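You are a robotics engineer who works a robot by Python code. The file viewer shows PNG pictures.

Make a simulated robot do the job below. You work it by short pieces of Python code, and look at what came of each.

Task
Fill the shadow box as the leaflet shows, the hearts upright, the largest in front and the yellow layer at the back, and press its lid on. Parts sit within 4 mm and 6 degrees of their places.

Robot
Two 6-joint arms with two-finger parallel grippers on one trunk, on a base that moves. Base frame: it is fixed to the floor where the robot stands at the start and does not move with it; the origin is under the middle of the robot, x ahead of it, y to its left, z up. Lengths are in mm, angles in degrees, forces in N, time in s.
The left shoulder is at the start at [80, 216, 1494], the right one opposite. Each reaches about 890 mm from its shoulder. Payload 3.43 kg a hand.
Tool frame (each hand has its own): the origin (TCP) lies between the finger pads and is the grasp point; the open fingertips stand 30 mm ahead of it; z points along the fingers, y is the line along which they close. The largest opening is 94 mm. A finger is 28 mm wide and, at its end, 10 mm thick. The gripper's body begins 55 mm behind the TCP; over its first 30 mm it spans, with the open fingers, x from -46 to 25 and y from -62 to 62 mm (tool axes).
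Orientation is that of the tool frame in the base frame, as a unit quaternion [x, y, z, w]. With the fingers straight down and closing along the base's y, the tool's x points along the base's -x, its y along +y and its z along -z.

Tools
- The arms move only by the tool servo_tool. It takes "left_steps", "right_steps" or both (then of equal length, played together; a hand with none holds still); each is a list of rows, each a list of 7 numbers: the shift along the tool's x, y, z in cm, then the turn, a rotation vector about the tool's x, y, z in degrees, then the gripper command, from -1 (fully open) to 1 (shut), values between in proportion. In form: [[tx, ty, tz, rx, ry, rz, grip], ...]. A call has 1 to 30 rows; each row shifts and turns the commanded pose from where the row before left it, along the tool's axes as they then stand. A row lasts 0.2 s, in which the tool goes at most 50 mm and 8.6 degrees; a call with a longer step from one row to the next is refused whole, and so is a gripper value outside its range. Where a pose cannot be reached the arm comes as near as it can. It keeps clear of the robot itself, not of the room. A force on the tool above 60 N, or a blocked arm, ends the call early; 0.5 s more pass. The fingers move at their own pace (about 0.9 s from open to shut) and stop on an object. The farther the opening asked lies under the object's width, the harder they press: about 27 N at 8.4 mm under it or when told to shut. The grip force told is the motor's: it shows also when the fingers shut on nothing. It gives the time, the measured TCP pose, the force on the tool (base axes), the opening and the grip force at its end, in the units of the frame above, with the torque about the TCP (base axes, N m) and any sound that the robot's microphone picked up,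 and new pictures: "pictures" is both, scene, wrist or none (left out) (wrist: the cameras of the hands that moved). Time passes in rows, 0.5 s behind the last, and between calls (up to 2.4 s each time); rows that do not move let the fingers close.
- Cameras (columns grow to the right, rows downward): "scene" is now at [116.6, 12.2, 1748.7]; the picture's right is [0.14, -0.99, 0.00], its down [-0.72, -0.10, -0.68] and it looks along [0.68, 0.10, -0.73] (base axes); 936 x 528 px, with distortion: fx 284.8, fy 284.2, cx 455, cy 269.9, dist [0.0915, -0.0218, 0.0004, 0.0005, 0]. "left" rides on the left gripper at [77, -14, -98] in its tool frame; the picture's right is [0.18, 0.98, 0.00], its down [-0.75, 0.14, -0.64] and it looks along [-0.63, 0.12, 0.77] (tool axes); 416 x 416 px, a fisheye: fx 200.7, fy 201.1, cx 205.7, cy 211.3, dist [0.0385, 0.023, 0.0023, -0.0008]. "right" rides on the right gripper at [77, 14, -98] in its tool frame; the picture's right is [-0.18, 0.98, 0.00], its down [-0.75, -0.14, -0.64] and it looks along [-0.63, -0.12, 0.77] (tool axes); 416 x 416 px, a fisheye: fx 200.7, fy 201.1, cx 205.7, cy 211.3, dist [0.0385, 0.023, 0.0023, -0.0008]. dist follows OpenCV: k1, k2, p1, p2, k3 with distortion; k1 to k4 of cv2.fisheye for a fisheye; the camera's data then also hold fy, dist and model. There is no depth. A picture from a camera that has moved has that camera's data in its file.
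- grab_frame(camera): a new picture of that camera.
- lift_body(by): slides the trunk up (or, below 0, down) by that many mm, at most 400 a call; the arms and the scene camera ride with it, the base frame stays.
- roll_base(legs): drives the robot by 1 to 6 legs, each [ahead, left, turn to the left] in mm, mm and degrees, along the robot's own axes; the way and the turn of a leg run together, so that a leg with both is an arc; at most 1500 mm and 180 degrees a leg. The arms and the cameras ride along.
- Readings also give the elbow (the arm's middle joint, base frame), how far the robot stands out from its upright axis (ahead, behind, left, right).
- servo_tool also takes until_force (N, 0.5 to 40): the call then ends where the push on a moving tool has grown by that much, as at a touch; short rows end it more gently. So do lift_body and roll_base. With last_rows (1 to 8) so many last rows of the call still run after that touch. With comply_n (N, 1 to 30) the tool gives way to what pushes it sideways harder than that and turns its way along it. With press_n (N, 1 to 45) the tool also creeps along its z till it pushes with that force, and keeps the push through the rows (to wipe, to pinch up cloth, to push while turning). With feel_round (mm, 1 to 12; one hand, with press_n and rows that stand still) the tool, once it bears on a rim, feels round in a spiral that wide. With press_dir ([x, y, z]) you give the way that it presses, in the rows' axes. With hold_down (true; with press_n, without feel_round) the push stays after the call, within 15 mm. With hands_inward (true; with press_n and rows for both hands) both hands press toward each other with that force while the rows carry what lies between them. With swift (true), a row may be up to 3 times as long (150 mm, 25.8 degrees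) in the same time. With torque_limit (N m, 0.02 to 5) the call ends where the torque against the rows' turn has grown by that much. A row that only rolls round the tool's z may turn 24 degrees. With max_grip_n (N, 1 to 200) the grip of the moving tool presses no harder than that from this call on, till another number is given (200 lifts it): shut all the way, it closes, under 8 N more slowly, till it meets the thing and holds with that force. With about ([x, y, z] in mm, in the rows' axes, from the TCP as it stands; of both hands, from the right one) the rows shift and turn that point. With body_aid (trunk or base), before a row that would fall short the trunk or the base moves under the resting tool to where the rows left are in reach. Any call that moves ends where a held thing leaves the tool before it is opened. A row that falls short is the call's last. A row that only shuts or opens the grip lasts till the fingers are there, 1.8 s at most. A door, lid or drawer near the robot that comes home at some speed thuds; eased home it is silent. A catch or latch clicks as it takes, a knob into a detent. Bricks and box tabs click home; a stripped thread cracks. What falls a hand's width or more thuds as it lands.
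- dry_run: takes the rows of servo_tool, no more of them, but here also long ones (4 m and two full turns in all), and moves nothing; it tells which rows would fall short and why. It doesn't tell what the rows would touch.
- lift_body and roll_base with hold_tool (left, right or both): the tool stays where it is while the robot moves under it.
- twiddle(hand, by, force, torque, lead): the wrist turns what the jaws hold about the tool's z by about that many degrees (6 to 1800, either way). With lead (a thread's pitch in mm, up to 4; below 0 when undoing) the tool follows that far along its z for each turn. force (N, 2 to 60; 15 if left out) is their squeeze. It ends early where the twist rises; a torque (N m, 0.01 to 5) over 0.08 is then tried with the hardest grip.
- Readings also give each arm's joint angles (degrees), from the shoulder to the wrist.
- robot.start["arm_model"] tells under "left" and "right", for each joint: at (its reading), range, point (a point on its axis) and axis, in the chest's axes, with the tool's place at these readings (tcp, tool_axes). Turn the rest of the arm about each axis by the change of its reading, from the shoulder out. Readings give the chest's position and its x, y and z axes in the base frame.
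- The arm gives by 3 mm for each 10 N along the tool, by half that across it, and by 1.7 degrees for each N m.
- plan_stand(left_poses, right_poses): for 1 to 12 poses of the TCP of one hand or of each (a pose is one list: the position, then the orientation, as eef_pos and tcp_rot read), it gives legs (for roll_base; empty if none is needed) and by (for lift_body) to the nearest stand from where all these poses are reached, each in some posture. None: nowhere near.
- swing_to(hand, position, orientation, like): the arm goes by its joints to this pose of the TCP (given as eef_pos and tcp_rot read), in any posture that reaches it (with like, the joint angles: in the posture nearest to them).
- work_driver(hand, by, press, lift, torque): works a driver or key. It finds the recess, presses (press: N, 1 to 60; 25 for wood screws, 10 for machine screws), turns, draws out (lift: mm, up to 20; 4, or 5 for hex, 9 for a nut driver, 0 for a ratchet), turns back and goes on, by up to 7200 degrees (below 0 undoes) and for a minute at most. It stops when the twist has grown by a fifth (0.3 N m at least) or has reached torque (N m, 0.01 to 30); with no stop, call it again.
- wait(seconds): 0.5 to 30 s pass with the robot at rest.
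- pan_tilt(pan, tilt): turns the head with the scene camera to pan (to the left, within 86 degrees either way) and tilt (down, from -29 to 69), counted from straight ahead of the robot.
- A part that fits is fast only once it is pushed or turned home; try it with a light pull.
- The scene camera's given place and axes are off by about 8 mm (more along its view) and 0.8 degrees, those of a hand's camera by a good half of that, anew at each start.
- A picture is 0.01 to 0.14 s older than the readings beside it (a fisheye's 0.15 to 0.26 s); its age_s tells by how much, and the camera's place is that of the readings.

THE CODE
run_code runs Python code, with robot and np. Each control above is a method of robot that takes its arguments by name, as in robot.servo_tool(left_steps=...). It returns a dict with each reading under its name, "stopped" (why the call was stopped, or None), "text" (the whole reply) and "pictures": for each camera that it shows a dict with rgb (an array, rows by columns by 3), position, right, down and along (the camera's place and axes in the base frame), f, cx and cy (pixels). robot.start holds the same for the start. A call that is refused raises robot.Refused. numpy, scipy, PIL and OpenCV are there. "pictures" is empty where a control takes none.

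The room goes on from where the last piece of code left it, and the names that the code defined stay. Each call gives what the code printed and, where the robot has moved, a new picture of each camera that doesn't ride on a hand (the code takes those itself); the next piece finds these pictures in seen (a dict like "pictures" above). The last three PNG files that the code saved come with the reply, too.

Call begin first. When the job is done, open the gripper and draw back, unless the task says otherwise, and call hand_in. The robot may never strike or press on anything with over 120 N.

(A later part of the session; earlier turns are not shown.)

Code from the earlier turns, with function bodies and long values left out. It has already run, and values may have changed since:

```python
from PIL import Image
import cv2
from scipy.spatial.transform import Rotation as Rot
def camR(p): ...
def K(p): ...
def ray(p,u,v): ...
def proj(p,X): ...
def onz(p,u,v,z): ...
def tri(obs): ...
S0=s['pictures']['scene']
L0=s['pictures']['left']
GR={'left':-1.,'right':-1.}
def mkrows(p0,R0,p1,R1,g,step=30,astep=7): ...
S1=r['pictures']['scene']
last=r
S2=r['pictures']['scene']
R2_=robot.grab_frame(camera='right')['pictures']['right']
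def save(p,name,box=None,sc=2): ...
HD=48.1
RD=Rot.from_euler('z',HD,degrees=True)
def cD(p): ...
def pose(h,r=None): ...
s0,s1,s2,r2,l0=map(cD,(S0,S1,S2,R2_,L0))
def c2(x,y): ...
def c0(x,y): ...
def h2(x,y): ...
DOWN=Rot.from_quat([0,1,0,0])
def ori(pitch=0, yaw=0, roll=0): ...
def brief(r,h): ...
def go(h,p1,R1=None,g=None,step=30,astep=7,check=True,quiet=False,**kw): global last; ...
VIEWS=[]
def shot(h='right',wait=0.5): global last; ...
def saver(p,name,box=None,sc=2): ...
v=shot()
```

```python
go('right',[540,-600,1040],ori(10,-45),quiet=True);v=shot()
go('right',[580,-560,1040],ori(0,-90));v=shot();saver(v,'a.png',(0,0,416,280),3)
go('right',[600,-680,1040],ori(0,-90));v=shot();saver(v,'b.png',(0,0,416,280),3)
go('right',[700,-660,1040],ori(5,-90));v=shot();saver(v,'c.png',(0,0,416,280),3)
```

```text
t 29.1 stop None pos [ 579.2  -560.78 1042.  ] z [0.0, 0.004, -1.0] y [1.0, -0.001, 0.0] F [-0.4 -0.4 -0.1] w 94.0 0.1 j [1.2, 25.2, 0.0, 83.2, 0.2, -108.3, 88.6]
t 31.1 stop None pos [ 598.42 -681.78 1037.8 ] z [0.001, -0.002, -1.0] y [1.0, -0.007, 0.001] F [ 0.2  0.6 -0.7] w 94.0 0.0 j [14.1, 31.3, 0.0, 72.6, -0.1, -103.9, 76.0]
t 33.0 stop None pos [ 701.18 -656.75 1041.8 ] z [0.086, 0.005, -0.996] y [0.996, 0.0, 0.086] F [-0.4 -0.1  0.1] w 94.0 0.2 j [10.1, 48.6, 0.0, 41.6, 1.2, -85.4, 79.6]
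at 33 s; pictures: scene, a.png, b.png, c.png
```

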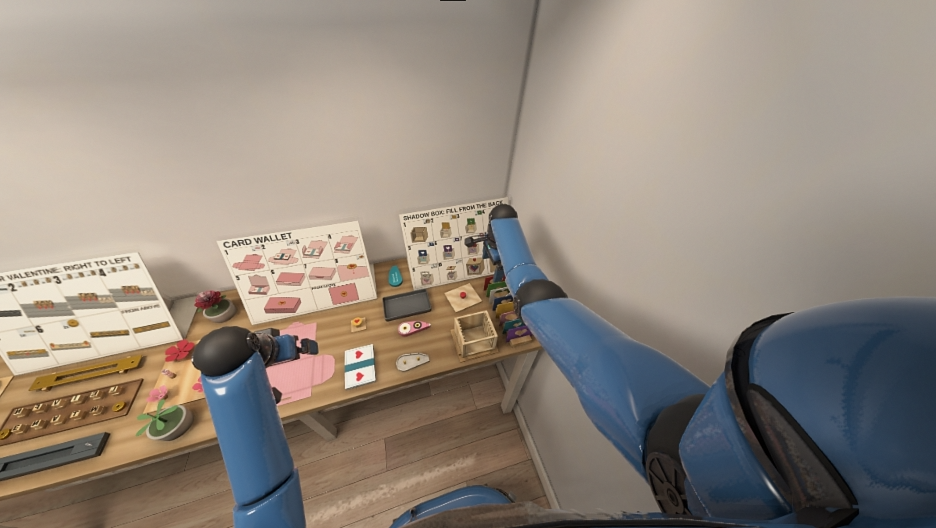

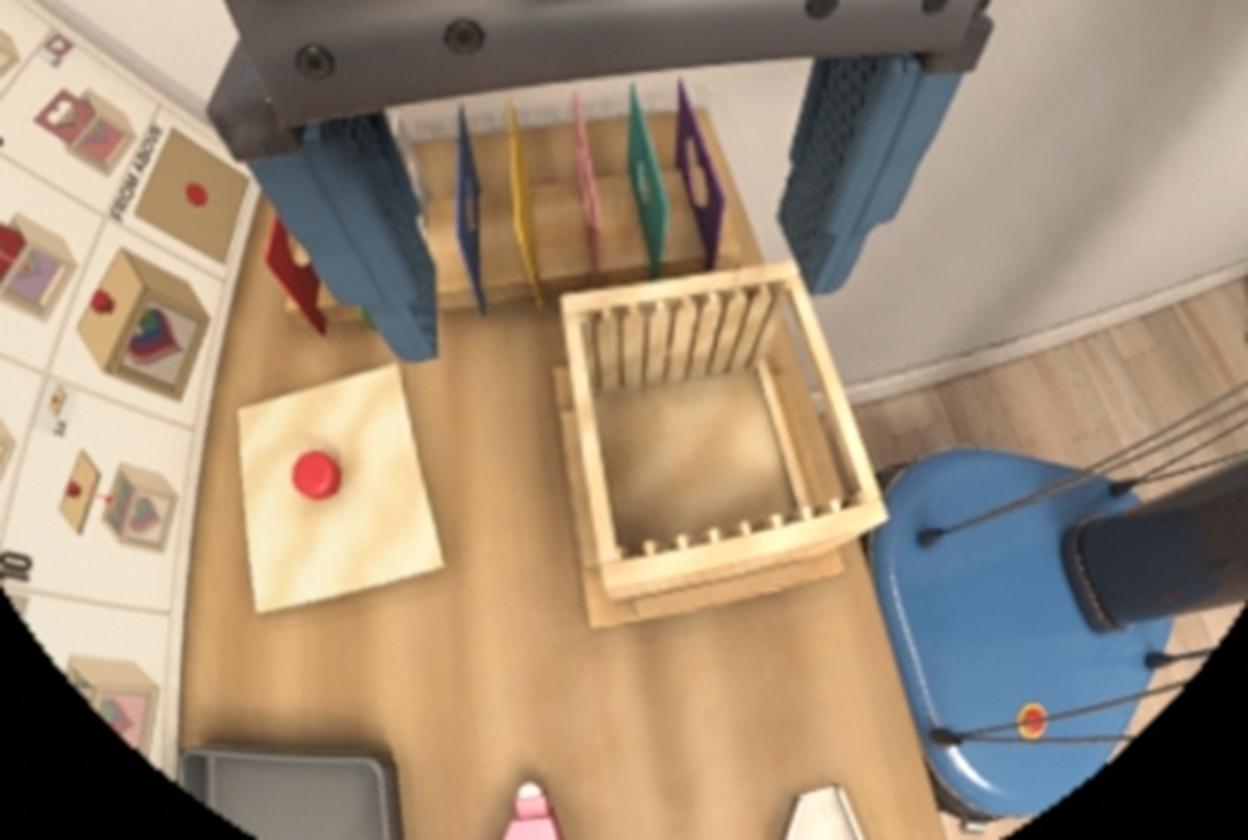

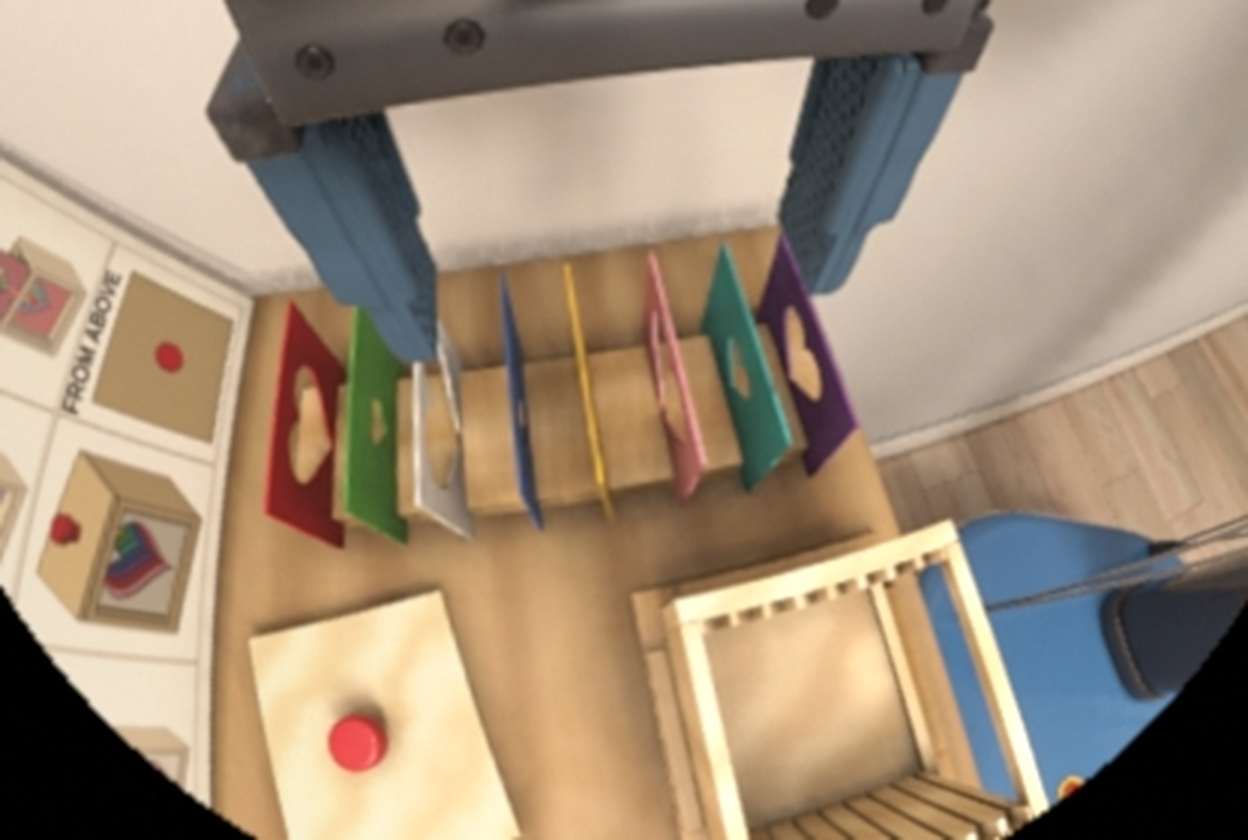

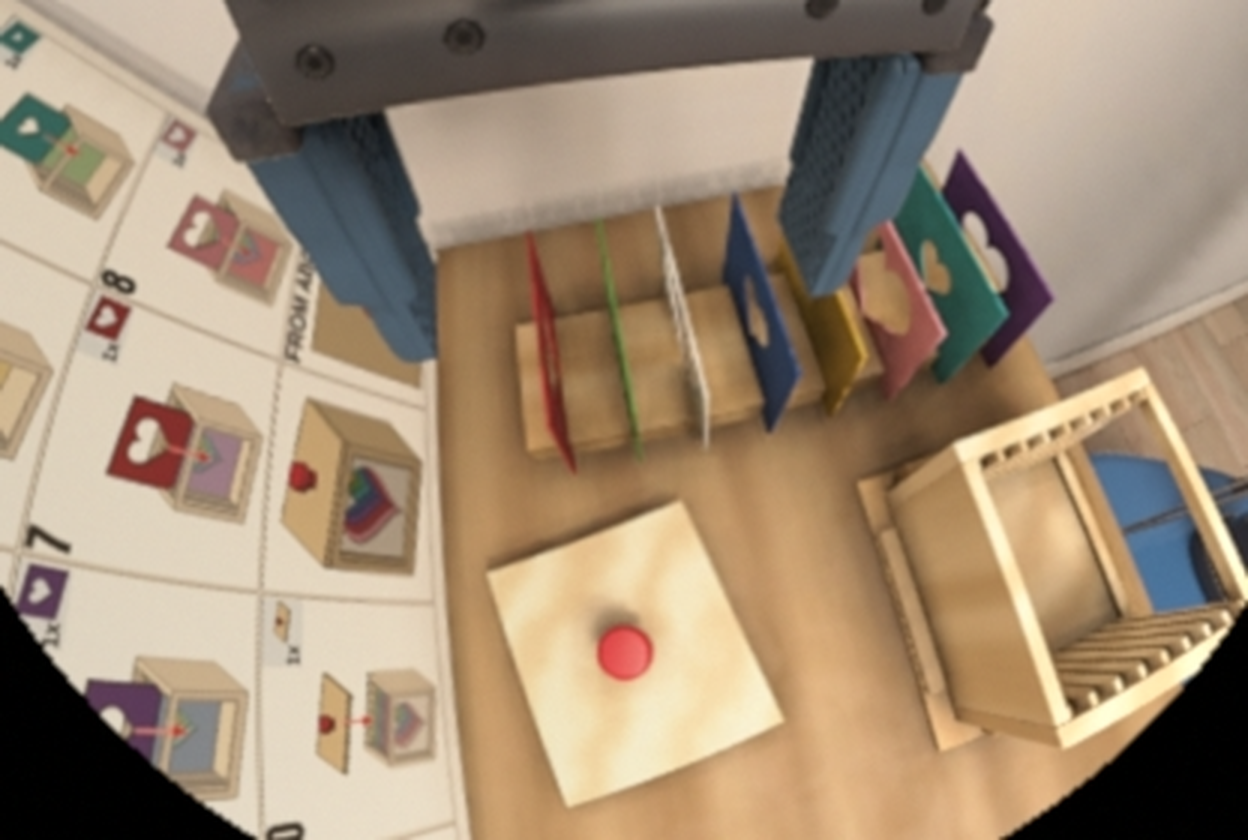

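```python
go('right',[570,-560,1020],ori(0,-90))
ims=[];ps=[]
for i in range(8):
    d=[[1.5,0,0],[0,1.5,0],[0,0,-1.5],[-1,-1,-1]][i%4]
    robot.servo_tool(right_steps=[d+[0,0,0,-1]],pictures='none')
    last=robot.servo_tool(right_steps=[[-x for x in d]+[0,0,0,-1]],pictures='none')
    p1=pose('right')[0]
    v=shot();VIEWS.pop();ims.append(v);ps.append(v['tcp'])
    g=cv2.cvtColor(v['rgb'],cv2.COLOR_RGB2GRAY).astype(np.float32)[60:170,120:260]
    if i==0:g0=g
    W=np.eye(2,3,dtype=np.float32)
    _,W=cv2.findTransformECC(g0,g,W,cv2.MOTION_TRANSLATION,(3,100,1e-6),None,3)
    print(p1,v['tcp'],(ori(0,-90).inv()*v['R']).as_rotvec(degrees=True),W[:,2],v['R'].inv().apply(v['position']-v['tcp']),last['chest position'])
saver(v,'a.png',(0,0,416,280),3)
```

```text
t 35.2 stop None pos [ 568.65 -560.7  1017.8 ] z [0.003, -0.003, -1.0] y [1.0, 0.001, 0.003] F [ 0.2 -0.7 -0.2] w 94.0 0.1 j [1.3, 22.7, 0.0, 82.9, -0.1, -105.4, 88.4]
[ 569.88 -561.48 1018.7 ] [ 569.88 -561.62 1019.1 ] [-0.15 -0.07 -0.06] [ 0. -0.] [ 77.2   14.8  -98.85] [246.7, -221.3, 1493.4]
[ 569.22 -560.59 1019.8 ] [ 569.45 -561.73 1020.2 ] [-0.15 -0.07 -0.06] [-0.15 -0.35] [ 76.91  14.78 -98.75] [247.2, -222.0, 1493.1]
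[ 568.67 -561.62 1021.3 ] [ 569.04 -561.29 1021.2 ] [-0.15 -0.07 -0.06] [1.16 0.31] [ 77.24  13.95 -98.05] [247.1, -222.0, 1493.1]
[ 568.77 -561.13 1021.  ] [ 568.61 -561.41 1021.  ] [-0.15 -0.07 -0.06] [ 1.88 -0.43] [ 77.78  14.4  -98.35] [247.2, -221.8, 1493.1]
[ 570.24 -562.77 1020.6 ] [ 570.37 -562.92 1020.3 ] [-0.15 -0.07 -0.06] [ 0.13 -0.48] [  78.11   13.58 -100.06] [247.0, -222.0, 1493.1]
[ 568.18 -561.52 1020.3 ] [ 570.41 -561.01 1019.6 ] [-0.15 -0.07 -0.06] [ 0.14 -0.31] [ 77.2   13.45 -98.85] [247.0, -221.0, 1492.3]
[ 570.18 -561.21 1020.  ] [ 570.11 -561.28 1020.  ] [-0.15 -0.07 -0.06] [ 0.58 -0.49] [ 77.48  13.47 -98.76] [247.0, -221.1, 1492.3]
[ 570.13 -562.2  1019.7 ] [ 569.77 -562.25 1020.1 ] [-0.11  0.04 -0.21] [-0.13 -1.  ] [ 78.09  15.47 -98.92] [248.2, -220.9, 1494.0]
at 50 s; pictures: scene, a.png
```

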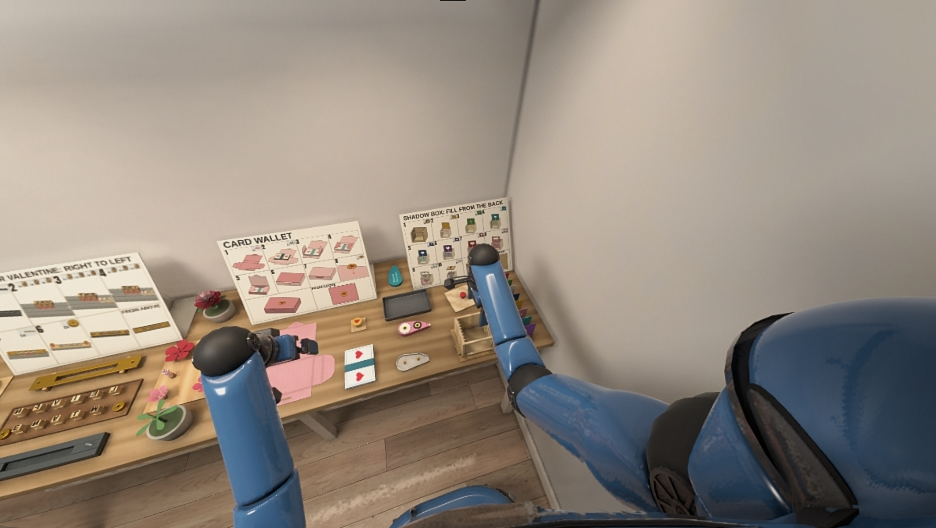

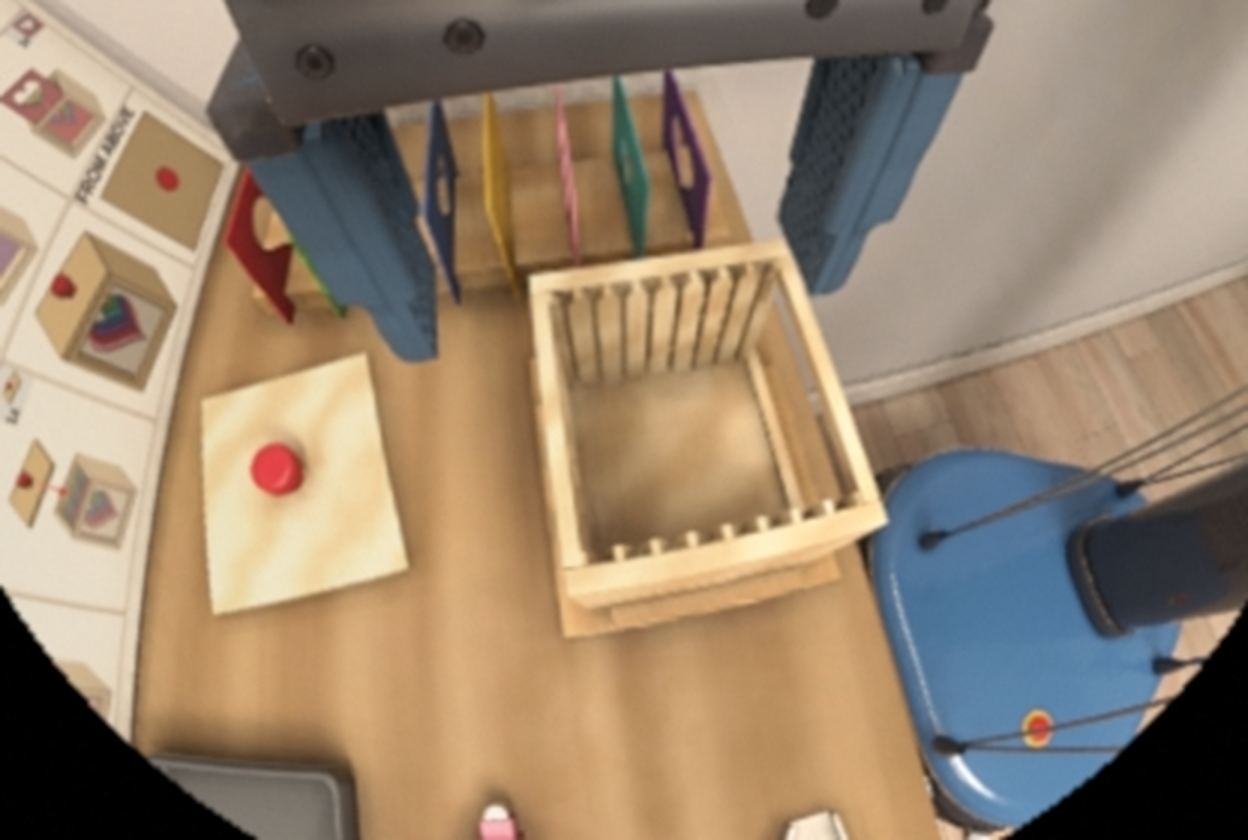

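```python
from scipy.optimize import least_squares
VIEWS.append(v)
def uv3(x,y): return np.array([415-((x+.5)/3-.5),279-((y+.5)/3-.5)])
OB={2:dict(LBL=(447,662),LBR=(675,594),LFR=(774,771),knob=(590,704),dot=(892,425),redL=(806,562),redR=(1014,491),greenL=(835,629),greenR=(1064,547),whiteL=(874,713),whiteR=(1113,600)),
1:dict(dot=(1064,657)),
3:dict(LBL=(359,448),LBR=(532,404),LFR=(579,535),LFL=(371,593),knob=(451,473),dot=(726,285),BBL=(196,677),BBR=(508,673),redL=(599,367),redR=(781,337),greenL=(608,416),greenR=(806,381),whiteL=(615,466),whiteR=(829,424),blueL=(631,546),blueR=(865,494),yellowL=(644,617),yellowR=(896,551),pinkL=(664,722),pinkR=(941,642),tealL=(685,830),tealR=(984,733)),
4:dict(LBR=(529,318),LFR=(562,403),knob=(461,357),dot=(687,226),BBL=(261,439),BBR=(496,421),BFL=(188,637),BFR=(495,641),redL=(579,260),redR=(719,240),greenL=(582,285),greenR=(734,264),whiteL=(587,313),whiteR=(751,287),blueL=(594,356),blueR=(773,326),yellowL=(600,393),yellowR=(794,358),pinkL=(610,453),pinkR=(824,410),tealL=(621,516),tealR=(856,465),purpleL=(634,580),purpleR=(887,519)),
6:dict(LBL=(257,612),LBR=(238,409),LFR=(397,365),LFL=(444,566),knob=(315,476),dot=(197,194),BBL=(606,587),BBR=(560,297),BFR=(793,261),BFL=(887,518),blueR=(462,105),yellowR=(511,101),pinkR=(576,93),tealR=(633,85),purpleR=(681,78),purpleL=(724,208),tealL=(667,217)),
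7:dict(LBR=(249,638),LFR=(441,592),knob=(356,746),dot=(169,357),BBR=(676,600),BFR=(951,520),redL=(266,513),redR=(291,302),greenL=(344,513),whiteL=(416,505),blueL=(527,498),blueR=(502,273),yellowL=(602,487),yellowR=(567,264),pinkL=(705,467),pinkR=(652,253),tealL=(791,443),tealR=(724,245),purpleL=(857,425)),
8:dict(LBL=(568,807),LBR=(487,572),LFR=(681,500),LFL=(784,720),knob=(624,654),BBR=(956,444),BFR=(1143,368),BBL=(1063,744),redR=(530,232),greenR=(599,220),whiteR=(658,206),blueR=(734,194),blueL=(799,375),yellowL=(865,357),pinkL=(944,334),tealL=(1006,315),purpleL=(1052,298),purpleR=(960,150)),
9:dict(LBL=(214,614),LBR=(202,401),LFR=(364,353),LFL=(408,567),knob=(276,470),dot=(167,179),BBL=(569,596),BBR=(529,277),BFR=(781,239),BFL=(887,523),purpleR=(669,69),tealR=(617,76),purpleL=(709,196)),
}
HE={}
Rn=Rot.concatenate([p['R'].inv()*Rot.from_matrix(camR(p)) for p in VIEWS]).mean()
tn=np.mean([p['R'].inv().apply(p['position']-p['tcp']) for p in VIEWS],0)
print(tn,Rn.as_matrix().T.round(4).tolist())
def camof(p,he,d=None):
    R=p['R'];t=p['tcp']
    if d is not None: t=t+d[:3];R=Rot.from_rotvec(d[3:],degrees=True)*R
    M=(R*he[1]).as_matrix();q=dict(p)
    q['position']=t+R.apply(he[0]);q['right'],q['down'],q['along']=M.T
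    q['tcp']=t;q['R']=R
    return q
names=sorted({n for o in OB.values() for n in o});vi=sorted(OB)
X0=np.array([tri([(VIEWS[i],*uv3(*OB[i][n])) for i in vi if n in OB[i]])[0] for n in names])
def unpack(x):
    he=(tn+x[:3],Rot.from_rotvec(x[3:6],degrees=True)*Rn)
    return he,x[6:6+6*len(vi)].reshape(-1,6),x[6+6*len(vi):].reshape(-1,3)
def res(x):
    he,D,X=unpack(x);out=[x[:3]/3,x[3:6]/.5,(D/[.8,.8,.8,.1,.1,.1]).ravel()]
    for k,i in enumerate(vi):
        c=camof(VIEWS[i],he,D[k]);ns=list(OB[i])
        out.append((proj(c,X[[names.index(n) for n in ns]])-np.array([uv3(*OB[i][n]) for n in ns])).ravel()/.4)
    return np.concatenate(out)
so=least_squares(res,np.r_[np.zeros(6+6*len(vi)),X0.ravel()],loss='soft_l1')
he,D,X=unpack(so.x);print(so.x[:6],np.sqrt(np.diag(np.linalg.inv(so.jac.T@so.jac)))[:6]);print(D);print('rms px',np.sqrt(np.mean(so.fun[6+6*len(vi):]**2))*.4)
P=dict(zip(names,X))
for n in names: print(n,P[n])
HE['right']=he
```

```text
[ 76.55  14.48 -98.82] [[-0.1846, 0.9828, -0.0003], [-0.7536, -0.1417, -0.6418], [-0.6308, -0.1182, 0.7668]]
[ 8.    0.91 -1.14  0.41 -0.36  0.25] [1.1  0.92 2.12 0.12 0.14 0.17]
[[ 0.06 -0.06  0.11 -0.01 -0.01  0.  ]
 [-0.23  0.21 -0.26  0.04 -0.02 -0.01]
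 [ 0.78 -0.01 -0.42 -0.04 -0.02  0.13]
 [-0.32 -0.   -0.89 -0.    0.02  0.02]
 [ 0.31  0.29 -0.03  0.02 -0.02 -0.04]
 [ 0.31  0.34  0.25  0.03 -0.01 -0.07]
 [-0.17 -0.32  0.55 -0.01 -0.   -0.01]
 [-0.66 -0.48  0.54 -0.04  0.08  0.01]]
rms px 0.6653766620429177
BBL [ 597.9  -493.44  930.93]
BBR [ 596.79 -606.21  932.1 ]
BFL [ 498.14 -492.6   931.55]
BFR [ 497.08 -604.58  932.3 ]
LBL [ 771.1  -501.54  845.61]
LBR [ 793.08 -613.25  844.09]
LFL [ 673.4  -520.46  844.31]
LFR [ 694.54 -631.39  844.19]
blueL [ 641.25 -652.92  920.86]
blueR [ 639.62 -748.88  920.96]
dot [ 835.89 -752.57  881.53]
greenL [ 711.39 -654.56  918.2 ]
greenR [ 705.76 -749.59  920.91]
knob [ 733.55 -566.08  860.63]
pinkL [ 575.06 -651.47  921.67]
pinkR [ 573.23 -747.5   921.46]
purpleL [ 513.77 -650.72  921.  ]
purpleR [ 511.15 -745.68  922.18]
redL [ 741.86 -655.74  919.42]
redR [ 739.01 -750.31  920.71]
tealL [ 541.78 -650.79  921.87]
tealR [ 539.74 -746.64  920.9 ]
whiteL [ 680.23 -653.78  920.62]
whiteR [ 677.45 -749.39  921.85]
yellowL [ 612.61 -652.36  921.47]
yellowR [ 611.16 -748.56  921.47]
at 50 s; pictures: none, as the robot has not moved
```

```python
def toolcam(he,p):
    q=dict(p);q['position']=he[0];q['right'],q['down'],q['along']=he[1].as_matrix().T;return q
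for hh in ((tn,Rn),he):
    tc=toolcam(hh,v)
    print([onz(tc,*uv3(*xy),30) for xy in [(437,357),(400,360),(437,265),(808,294),(833,290),(779,218)]])
for k,i in enumerate(vi):
    c=camof(VIEWS[i],he,D[k])
    for n in OB[i]:
        e=proj(c,P[n])[0]-uv3(*OB[i][n])
        if np.linalg.norm(e)>1.2: print(i,n,e)
saver(VIEWS[8],'a.png',(120,140,360,280),6)
saver(VIEWS[9],'b.png',(100,50,260,220),7)
saver(VIEWS[4],'c.png',(220,20,370,160),8)
```

```text
[array([ 8.97, 48.66, 30.  ]), array([ 8.55, 58.04, 30.  ]), array([-18.17,  48.54,  30.  ]), array([  8.4 , -44.82,  30.  ]), array([  8.72, -51.88,  30.  ]), array([-16.73, -45.57,  30.  ])]
[array([15.29, 48.68, 30.  ]), array([14.86, 58.14, 30.  ]), array([-12.26,  48.48,  30.  ]), array([ 14.77, -46.1 ,  30.  ]), array([ 15.1 , -53.29,  30.  ]), array([-10.88, -47.05,  30.  ])]
2 whiteL [-0.17  1.73]
4 BBR [-0.35  1.77]
4 BFR [-0.44  3.73]
6 purpleL [0.17 1.21]
6 tealL [-0.15  1.91]
7 greenL [1.51 0.23]
7 blueL [1.61 1.07]
7 yellowL [0.09 1.35]
9 BFR [-0.55 -1.1 ]
9 purpleR [0.75 4.01]
9 tealR [0.31 4.32]
9 purpleL [0.02 4.53]
at 50 s; pictures: a.png, b.png, c.png
```

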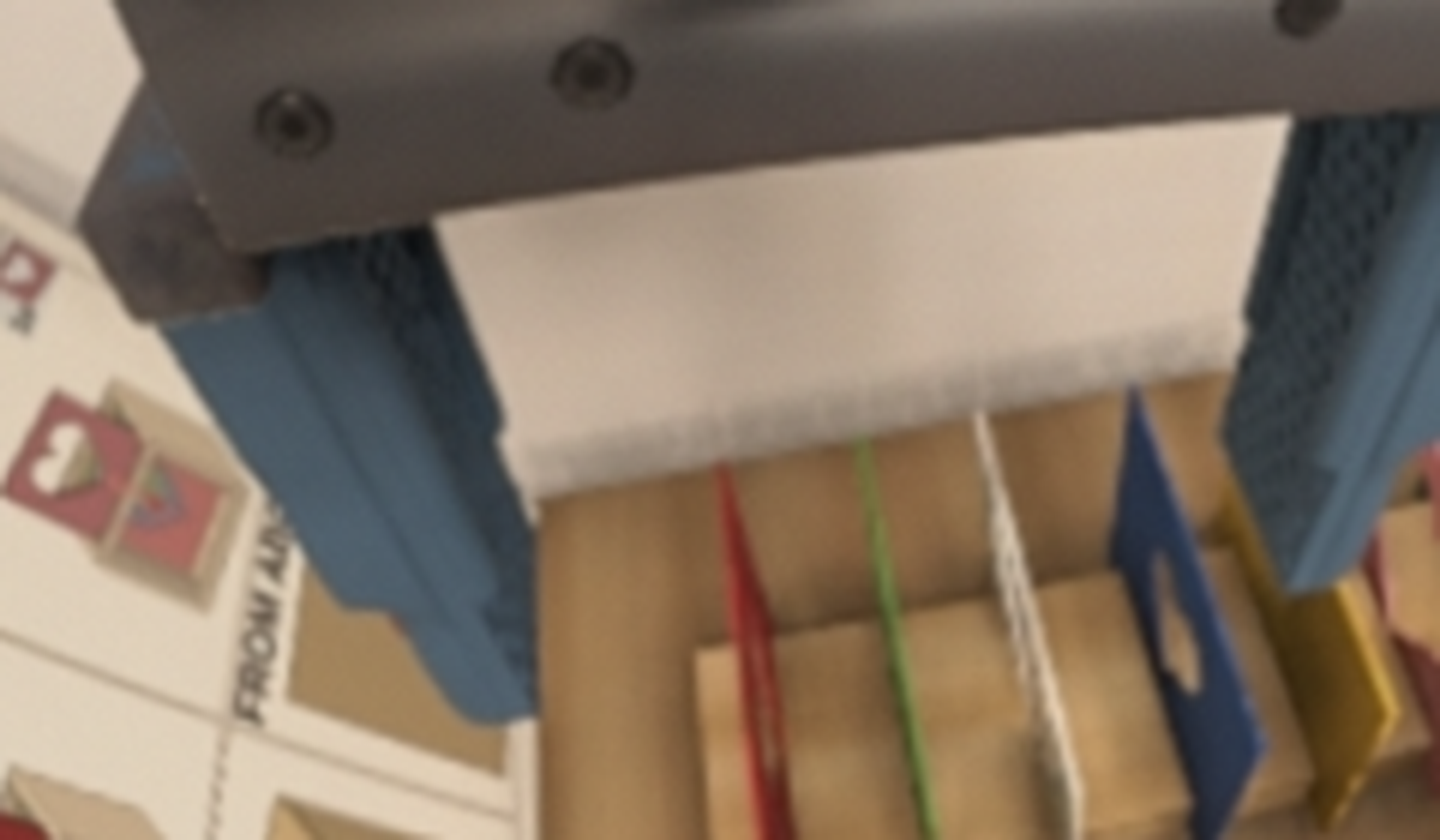

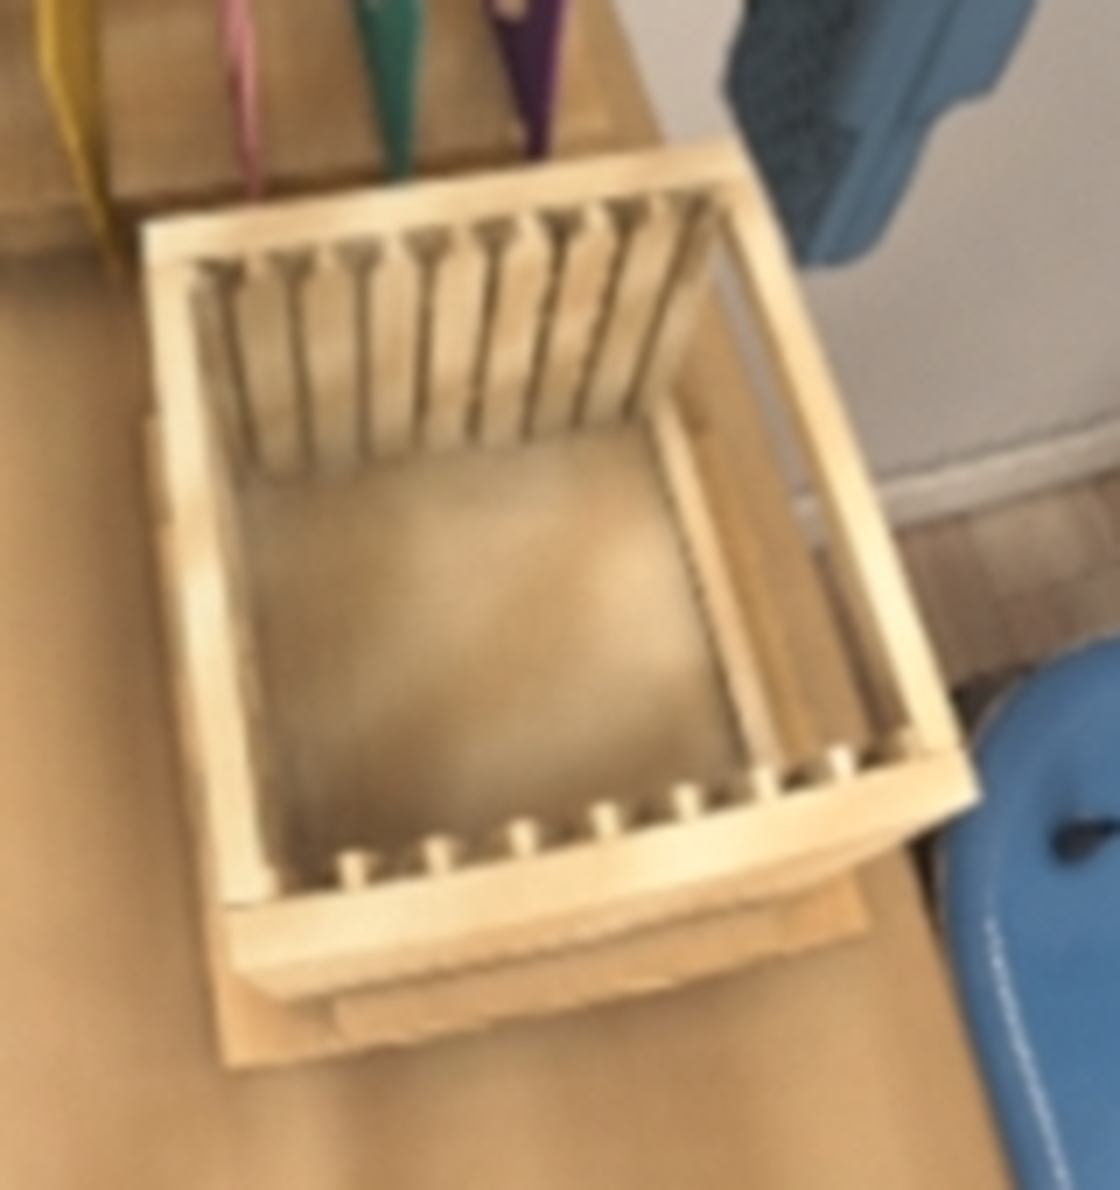

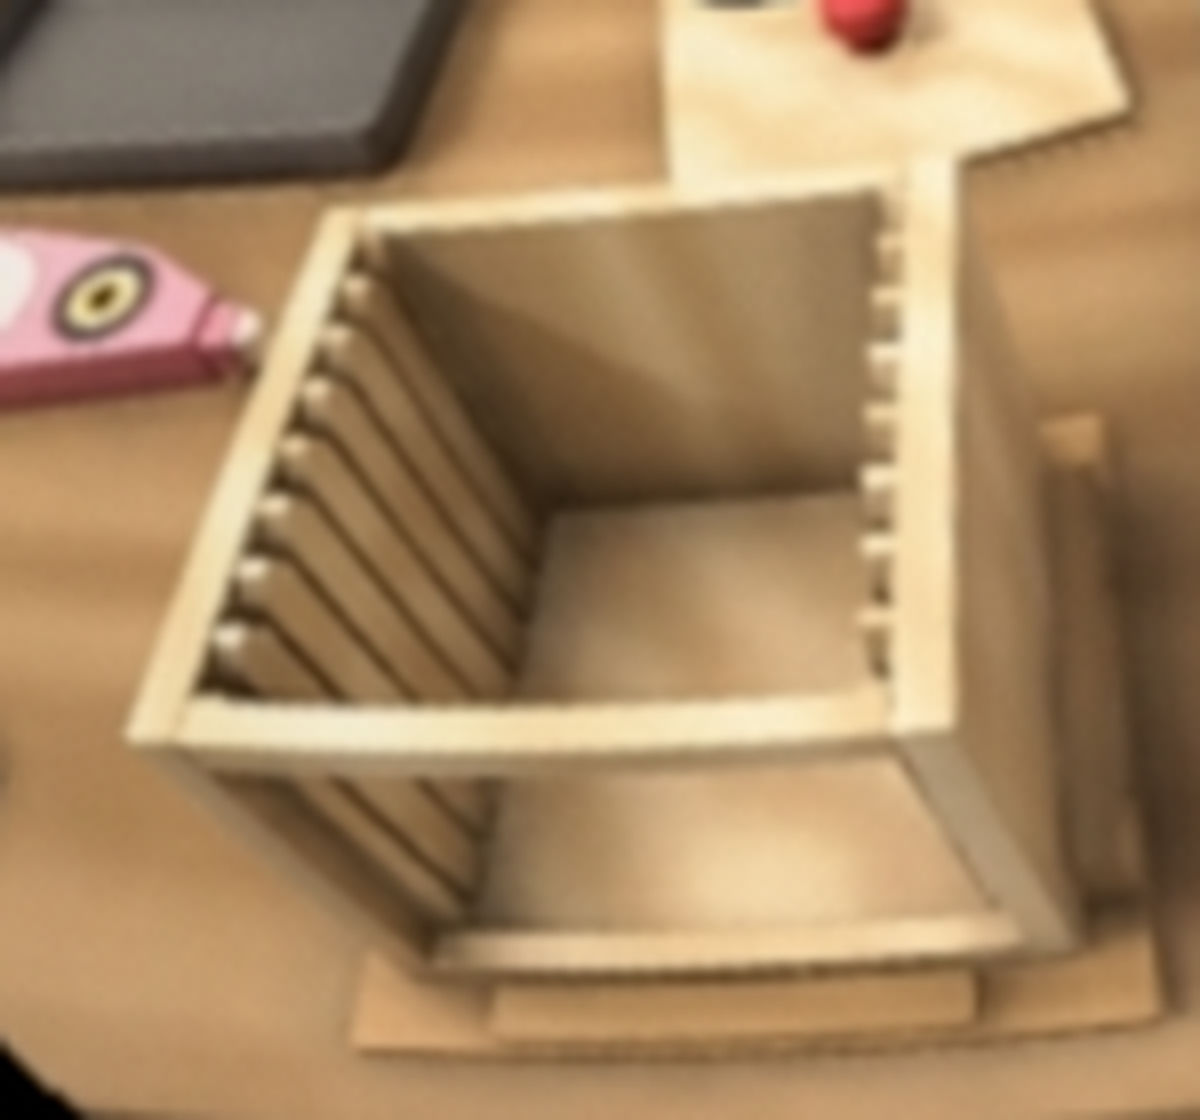

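```python
n0=len(VIEWS)
for yaw,xy in [(-135,(552,-549)),(-90,(548,-570)),(-45,(560,-560)),(0,(565,-549)),(45,(560,-540)),(90,(548,-530)),(90,(620,-610)),(45,(620,-640)),(-90,(570,-680))]:
    go('right',[*xy,985],ori(0,yaw),quiet=True,astep=8);v=shot()
print(n0,len(VIEWS));brief(last,'right')
def sheet(ps,name,box=(0,0,416,280),sc=1.5,cols=3):
    ims=[Image.fromarray(p['rgb'] if isinstance(p,dict) else p).crop(box).rotate(180) for p in ps]
    w,h=int(ims[0].width*sc),int(ims[0].height*sc)
    S=Image.new('RGB',(w*cols,h*((len(ims)+cols-1)//cols)))
    for i,im in enumerate(ims): S.paste(im.resize((w,h),Image.LANCZOS),(i%cols*w,i//cols*h))
    S.save(name)
sheet(VIEWS[n0:],'a.png',sc=1.3)
```

```text
10 19
t 71.1 stop None pos [ 567.77 -678.91  985.8 ] z [0.005, -0.002, -1.0] y [1.0, 0.001, 0.005] F [-0.6  0.7 -0.1] w 94.0 0.1 j [14.7, 25.0, 0.0, 73.5, 0.0, -98.1, 74.9]
at 71 s; pictures: scene, a.png
```

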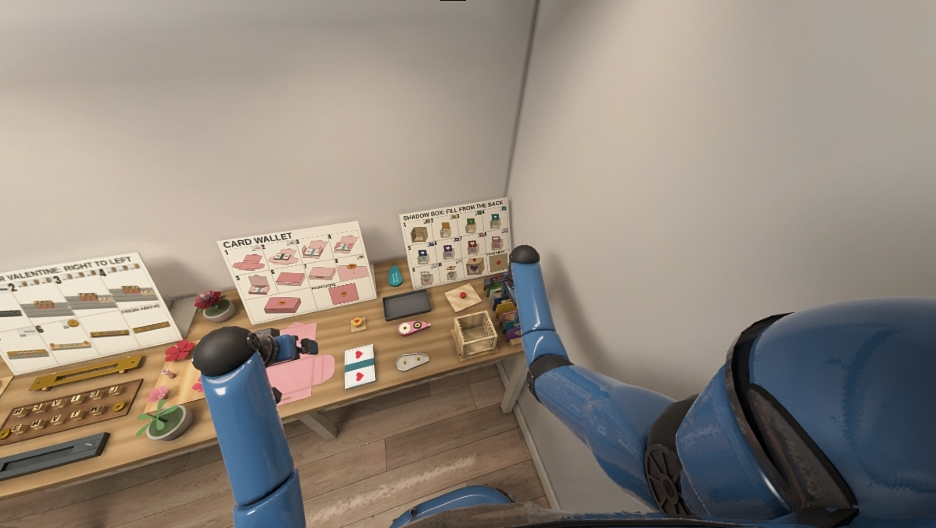

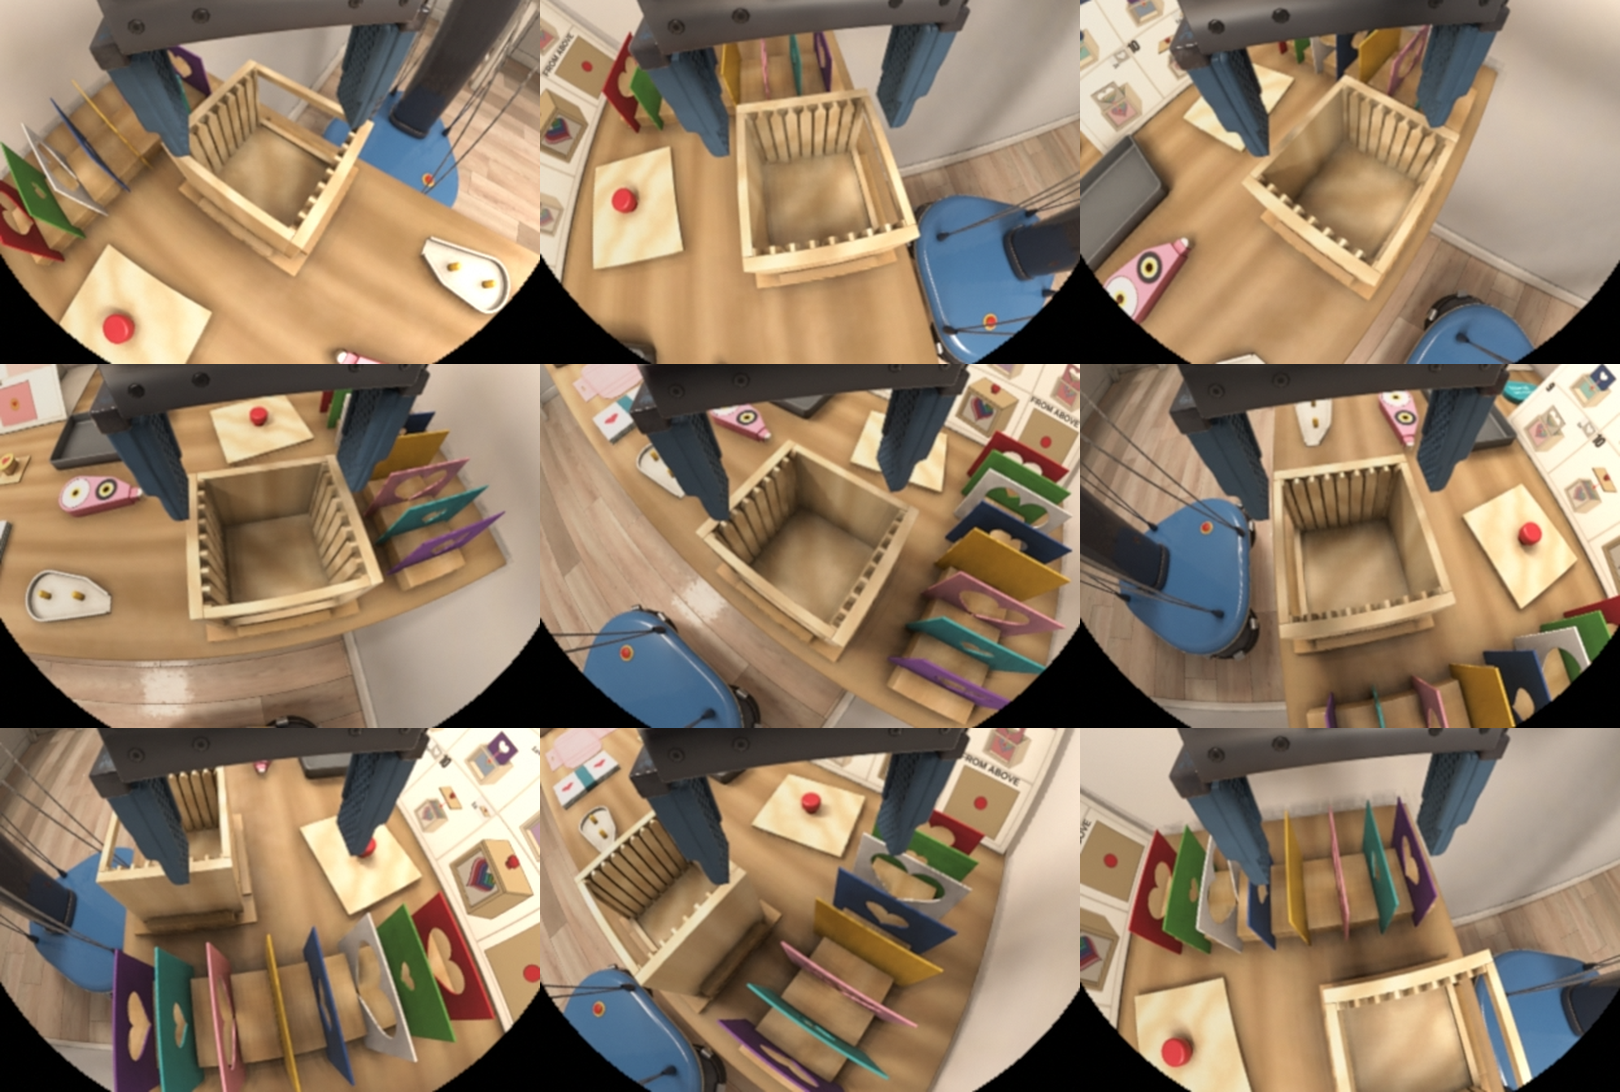

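```python
from PIL import ImageDraw
def rect(c,O,ex,ey,w,h,sc):
    O,ex,ey=map(lambda a:np.array(a,float),(O,ex,ey))
    a,b=np.meshgrid((np.arange(int(w*sc))+.5)/sc-w/2,(np.arange(int(h*sc))+.5)/sc-h/2)
    X=O+a.reshape(-1,1)*ex+b.reshape(-1,1)*ey
    uv=proj(c,X).astype(np.float32).reshape(*a.shape,2)
    return cv2.remap(c['rgb'],uv[...,0],uv[...,1],cv2.INTER_CUBIC)
def tile(ims,name,cols=3):
    h,w=ims[0].shape[:2];S=np.zeros((h*((len(ims)+cols-1)//cols),w*cols,3),np.uint8)
    for i,im in enumerate(ims): S[i//cols*h:i//cols*h+h,i%cols*w:i%cols*w+w]=im
    Image.fromarray(S).save(name)
ims=[]
for i in range(10,16):
    im=rect(camof(VIEWS[i],he),[547.5,-549,932],[0,-1,0],[-1,0,0],130,120,4)
    for a,b in [(-56,-50),(56,-50),(56,50),(-56,50)]: cv2.drawMarker(im,(int(260+4*a),int(240+4*b)),(0,0,255),cv2.MARKER_CROSS,14,1)
    ims.append(im)
tile(ims,'a.png')
```

```text
at 71 s; pictures: a.png
```

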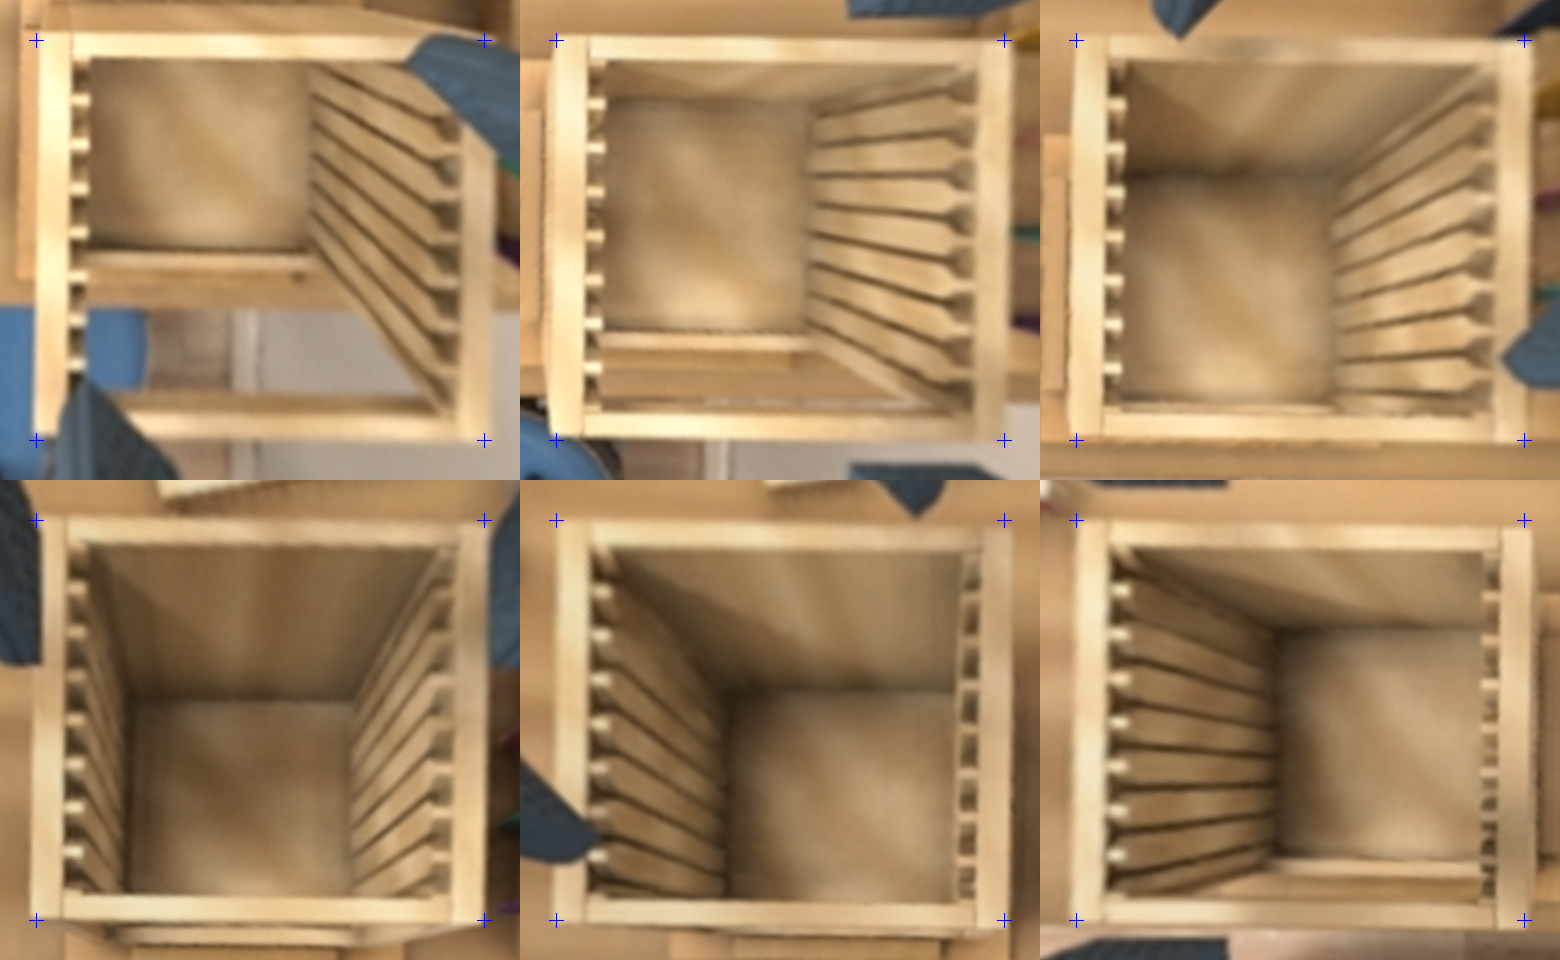

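```python
from scipy.ndimage import map_coordinates,gaussian_filter1d
def Rz(a): return Rot.from_euler('z',a,degrees=True)
def samp(img,uv):
    return np.stack([map_coordinates(img[...,k].astype(float),[uv[...,1],uv[...,0]],order=1,mode='nearest') for k in range(3)],-1)
def boxpts(b):
    # returns points, tangents, direction toward the bright side
    cx,cy,z,yaw,W,Dp,w,d=b;Pp=[];T=[];N=[]
    for sg in (1,-1):
        for t in np.linspace(-44,44,12):
            Pp.append([t,sg*W,0]);T.append([1,0,0]);N.append([0,-sg,0])
        for t in np.arange(-27.5,28,11):
            for e in(-1,1): Pp.append([t+e,sg*w,0]);T.append([1,0,0]);N.append([0,sg,0])
        for t in np.linspace(-50,50,13):
            Pp.append([sg*Dp,t,0]);T.append([0,1,0]);N.append([-sg,0,0])
        for t in np.linspace(-38,38,11):
            Pp.append([sg*d,t,0]);T.append([0,1,0]);N.append([sg,0,0])
    R=Rz(yaw);return R.apply(Pp)+[cx,cy,z],R.apply(T),R.apply(N)
def lidpts(b):
    cx,cy,z,yaw,W,Dp=b;Pp=[];T=[];N=[]
    for sg in (1,-1):
        for t in np.linspace(-44,44,10):
            Pp.append([t,sg*W,0]);T.append([1,0,0]);N.append([0,-sg,0])
        for t in np.linspace(-50,50,10):
            Pp.append([sg*Dp,t,0]);T.append([0,1,0]);N.append([-sg,0,0])
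    R=Rz(yaw);return R.apply(Pp)+[cx,cy,z],R.apply(T),R.apply(N)
def normals(c,X,T,N):
    u=proj(c,X);t=proj(c,X+T*.5)-u;t/=np.linalg.norm(t,axis=1)[:,None]
    n=np.c_[-t[:,1],t[:,0]];n*=np.sign(np.sum(n*(proj(c,X+N*.5)-u),1))[:,None]
    return u,t,n
def findedges(c,X,T,N,rng=2.5,thr=7,feat=None,wood=True):
    u,t,n=normals(c,X,T,N)
    ss=np.arange(-rng-1,rng+1.01,.25)
    pr=np.mean([samp(c['rgb'],u[:,None]+ss[None,:,None]*n[:,None]+e*t[:,None]) for e in(-.8,0,.8)],0)
    f=pr.mean(-1) if feat is None else feat(pr)
    g=gaussian_filter1d(f,2,axis=1,order=1,mode='nearest')*4
    k=np.argmax(g[:,4:-4],1)+4;i=np.arange(len(u))
    a,b,cc=g[i,k-1],g[i,k],g[i,k+1]
    off=ss[k]+.25*np.clip(.5*(a-cc)/np.minimum(a-2*b+cc,-1e-6),-1,1)
    ok=(b>thr)&(b>=a)&(b>=cc)&(np.hypot(u[:,0]-205.7,u[:,1]-211.3)<222)&(u.min(1)>4)&(u[:,0]<411)&(u[:,1]<245)
    if wood: ok&=np.all(pr[...,0]>pr[...,2]+3,1)
    return ok,u+off[:,None]*n,n
def outvis(c,X,N):
    # True where the side face under the edge is hidden (silhouette edge)
    return np.sum((c['position']-X)*N,1)>0
box=np.array([547.5,-549,931.7,-.5,56.8,50,48.7,44.3]);lid=np.array([733,-566.7,844.3,11,57,50])
vi=[0,2,3,4,5,6,7,8,9]+list(range(10,19))
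x=np.r_[he[0]-tn,(he[1]*Rn.inv()).as_rotvec(degrees=True),box,lid,np.zeros(6*len(vi))]
def unp(x): return (tn+x[:3],Rot.from_rotvec(x[3:6],degrees=True)*Rn),x[6:14],x[14:20],x[20:].reshape(-1,6)
for it,rng in enumerate((3,2,1.5)):
    h_,b_,l_,D=unp(x);M=[]
    for k,i in enumerate(vi):
        c=camof(VIEWS[i],h_,D[k])
        X,T,N=boxpts(b_);o1=findedges(c,X,T,N,rng)
        X,T,N=lidpts(l_);o2=findedges(c,X,T,N,rng)
        o2=(o2[0]&outvis(c,X,N),)+o2[1:]
        M.append([np.concatenate([a,b]) for a,b in zip(o1,o2)])
    def res(x):
        h_,b_,l_,D=unp(x);X=np.r_[boxpts(b_)[0],lidpts(l_)[0]]
        out=[x[:3]/4,x[3:6]/.5,(D/[.8,.8,.8,.1,.1,.1]).ravel()]
        for k,i in enumerate(vi):
            ok,u,n=M[k];e=np.sum((proj(camof(VIEWS[i],h_,D[k]),X[ok])-u[ok])*n[ok],1)/.4
            out.append(np.sign(e)*np.sqrt(np.log1p(e*e))*.6)
        return np.concatenate(out)
    so=least_squares(res,x,max_nfev=15);x=so.x
    print(x[:20],[int(m[0].sum()) for m in M],np.median(np.abs(so.fun[6+6*len(vi):]))/.6*.4)
print(np.sqrt(np.diag(np.linalg.inv(so.jac.T@so.jac)))[:20])
he,box,lid,D=unp(x);print(D);HE['right']=he
CV={i:camof(VIEWS[i],he,D[k]) for k,i in enumerate(vi)}
tc=toolcam(he,v);print([onz(tc,*uv3(*xy),30) for xy in [(437,357),(400,360),(437,265),(808,294),(833,290),(779,218)]])
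```

```text
[   6.16   -0.09   -3.51    0.39   -0.09    0.42  547.29 -549.8   934.88   -0.92   56.62   49.92   48.43   43.92  731.63 -567.47  848.54   10.61
   56.52   49.96] [114, 28, 67, 118, 108, 110, 63, 99, 102, 83, 110, 94, 96, 113, 120, 57, 91, 54] 0.09880159551219092
[   6.21   -0.12   -3.56    0.39   -0.11    0.42  547.26 -549.82  934.93   -0.93   56.6    49.94   48.42   43.92  731.64 -567.48  848.62   10.61
   56.52   49.97] [114, 28, 67, 120, 108, 112, 64, 100, 107, 83, 101, 97, 95, 109, 121, 64, 91, 52] 0.09937311941271815
[   6.23   -0.11   -3.55    0.39   -0.11    0.42  547.27 -549.82  934.91   -0.93   56.59   49.94   48.43   43.93  731.64 -567.48  848.61   10.61
   56.52   49.97] [114, 28, 67, 120, 108, 111, 64, 100, 106, 84, 105, 98, 95, 113, 120, 63, 91, 52] 0.09901766859491046
[0.36 0.31 1.21 0.04 0.07 0.13 0.26 0.26 1.26 0.14 0.15 0.13 0.13 0.12 0.53 0.4  1.49 0.18 0.21 0.26]
[[ 0.3  -0.66  0.21 -0.01 -0.01 -0.01]
 [-0.07 -0.01 -0.36 -0.    0.   -0.  ]
 [ 0.13 -0.08 -0.07  0.02 -0.01  0.05]
 [-0.24 -0.22 -0.28 -0.01 -0.01  0.05]
 [-0.46 -0.17  0.47 -0.01  0.01  0.01]
 [ 0.78  0.45 -0.35 -0.02 -0.04 -0.07]
 [-0.01  0.7   0.63  0.03  0.01 -0.01]
 [-0.58 -0.76  0.59 -0.01 -0.01  0.04]
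 [-0.25 -0.11 -0.31 -0.05 -0.03 -0.06]
 [-0.11 -0.11 -0.42  0.01  0.02  0.02]
 [ 0.53 -0.   -0.13  0.    0.03  0.02]
 [-0.11  0.33 -0.24  0.02  0.02  0.03]
 [-0.73  0.1   0.23  0.01  0.01 -0.02]
 [-0.18  0.35  0.02  0.    0.01 -0.  ]
 [ 0.02 -0.73 -0.06 -0.04 -0.04 -0.02]
 [ 0.65  0.69  0.39  0.01 -0.03 -0.03]
 [-0.    0.79 -0.16 -0.   -0.02 -0.  ]
 [ 0.35 -0.54 -0.17 -0.02 -0.01 -0.01]]
[array([12.89, 48.05, 30.  ]), array([12.41, 57.67, 30.  ]), array([-15.02,  47.74,  30.  ]), array([ 12.66, -48.24,  30.  ]), array([ 13.01, -55.55,  30.  ]), array([-13.31, -49.22,  30.  ])]
at 71 s; pictures: none, as the robot has not moved
```

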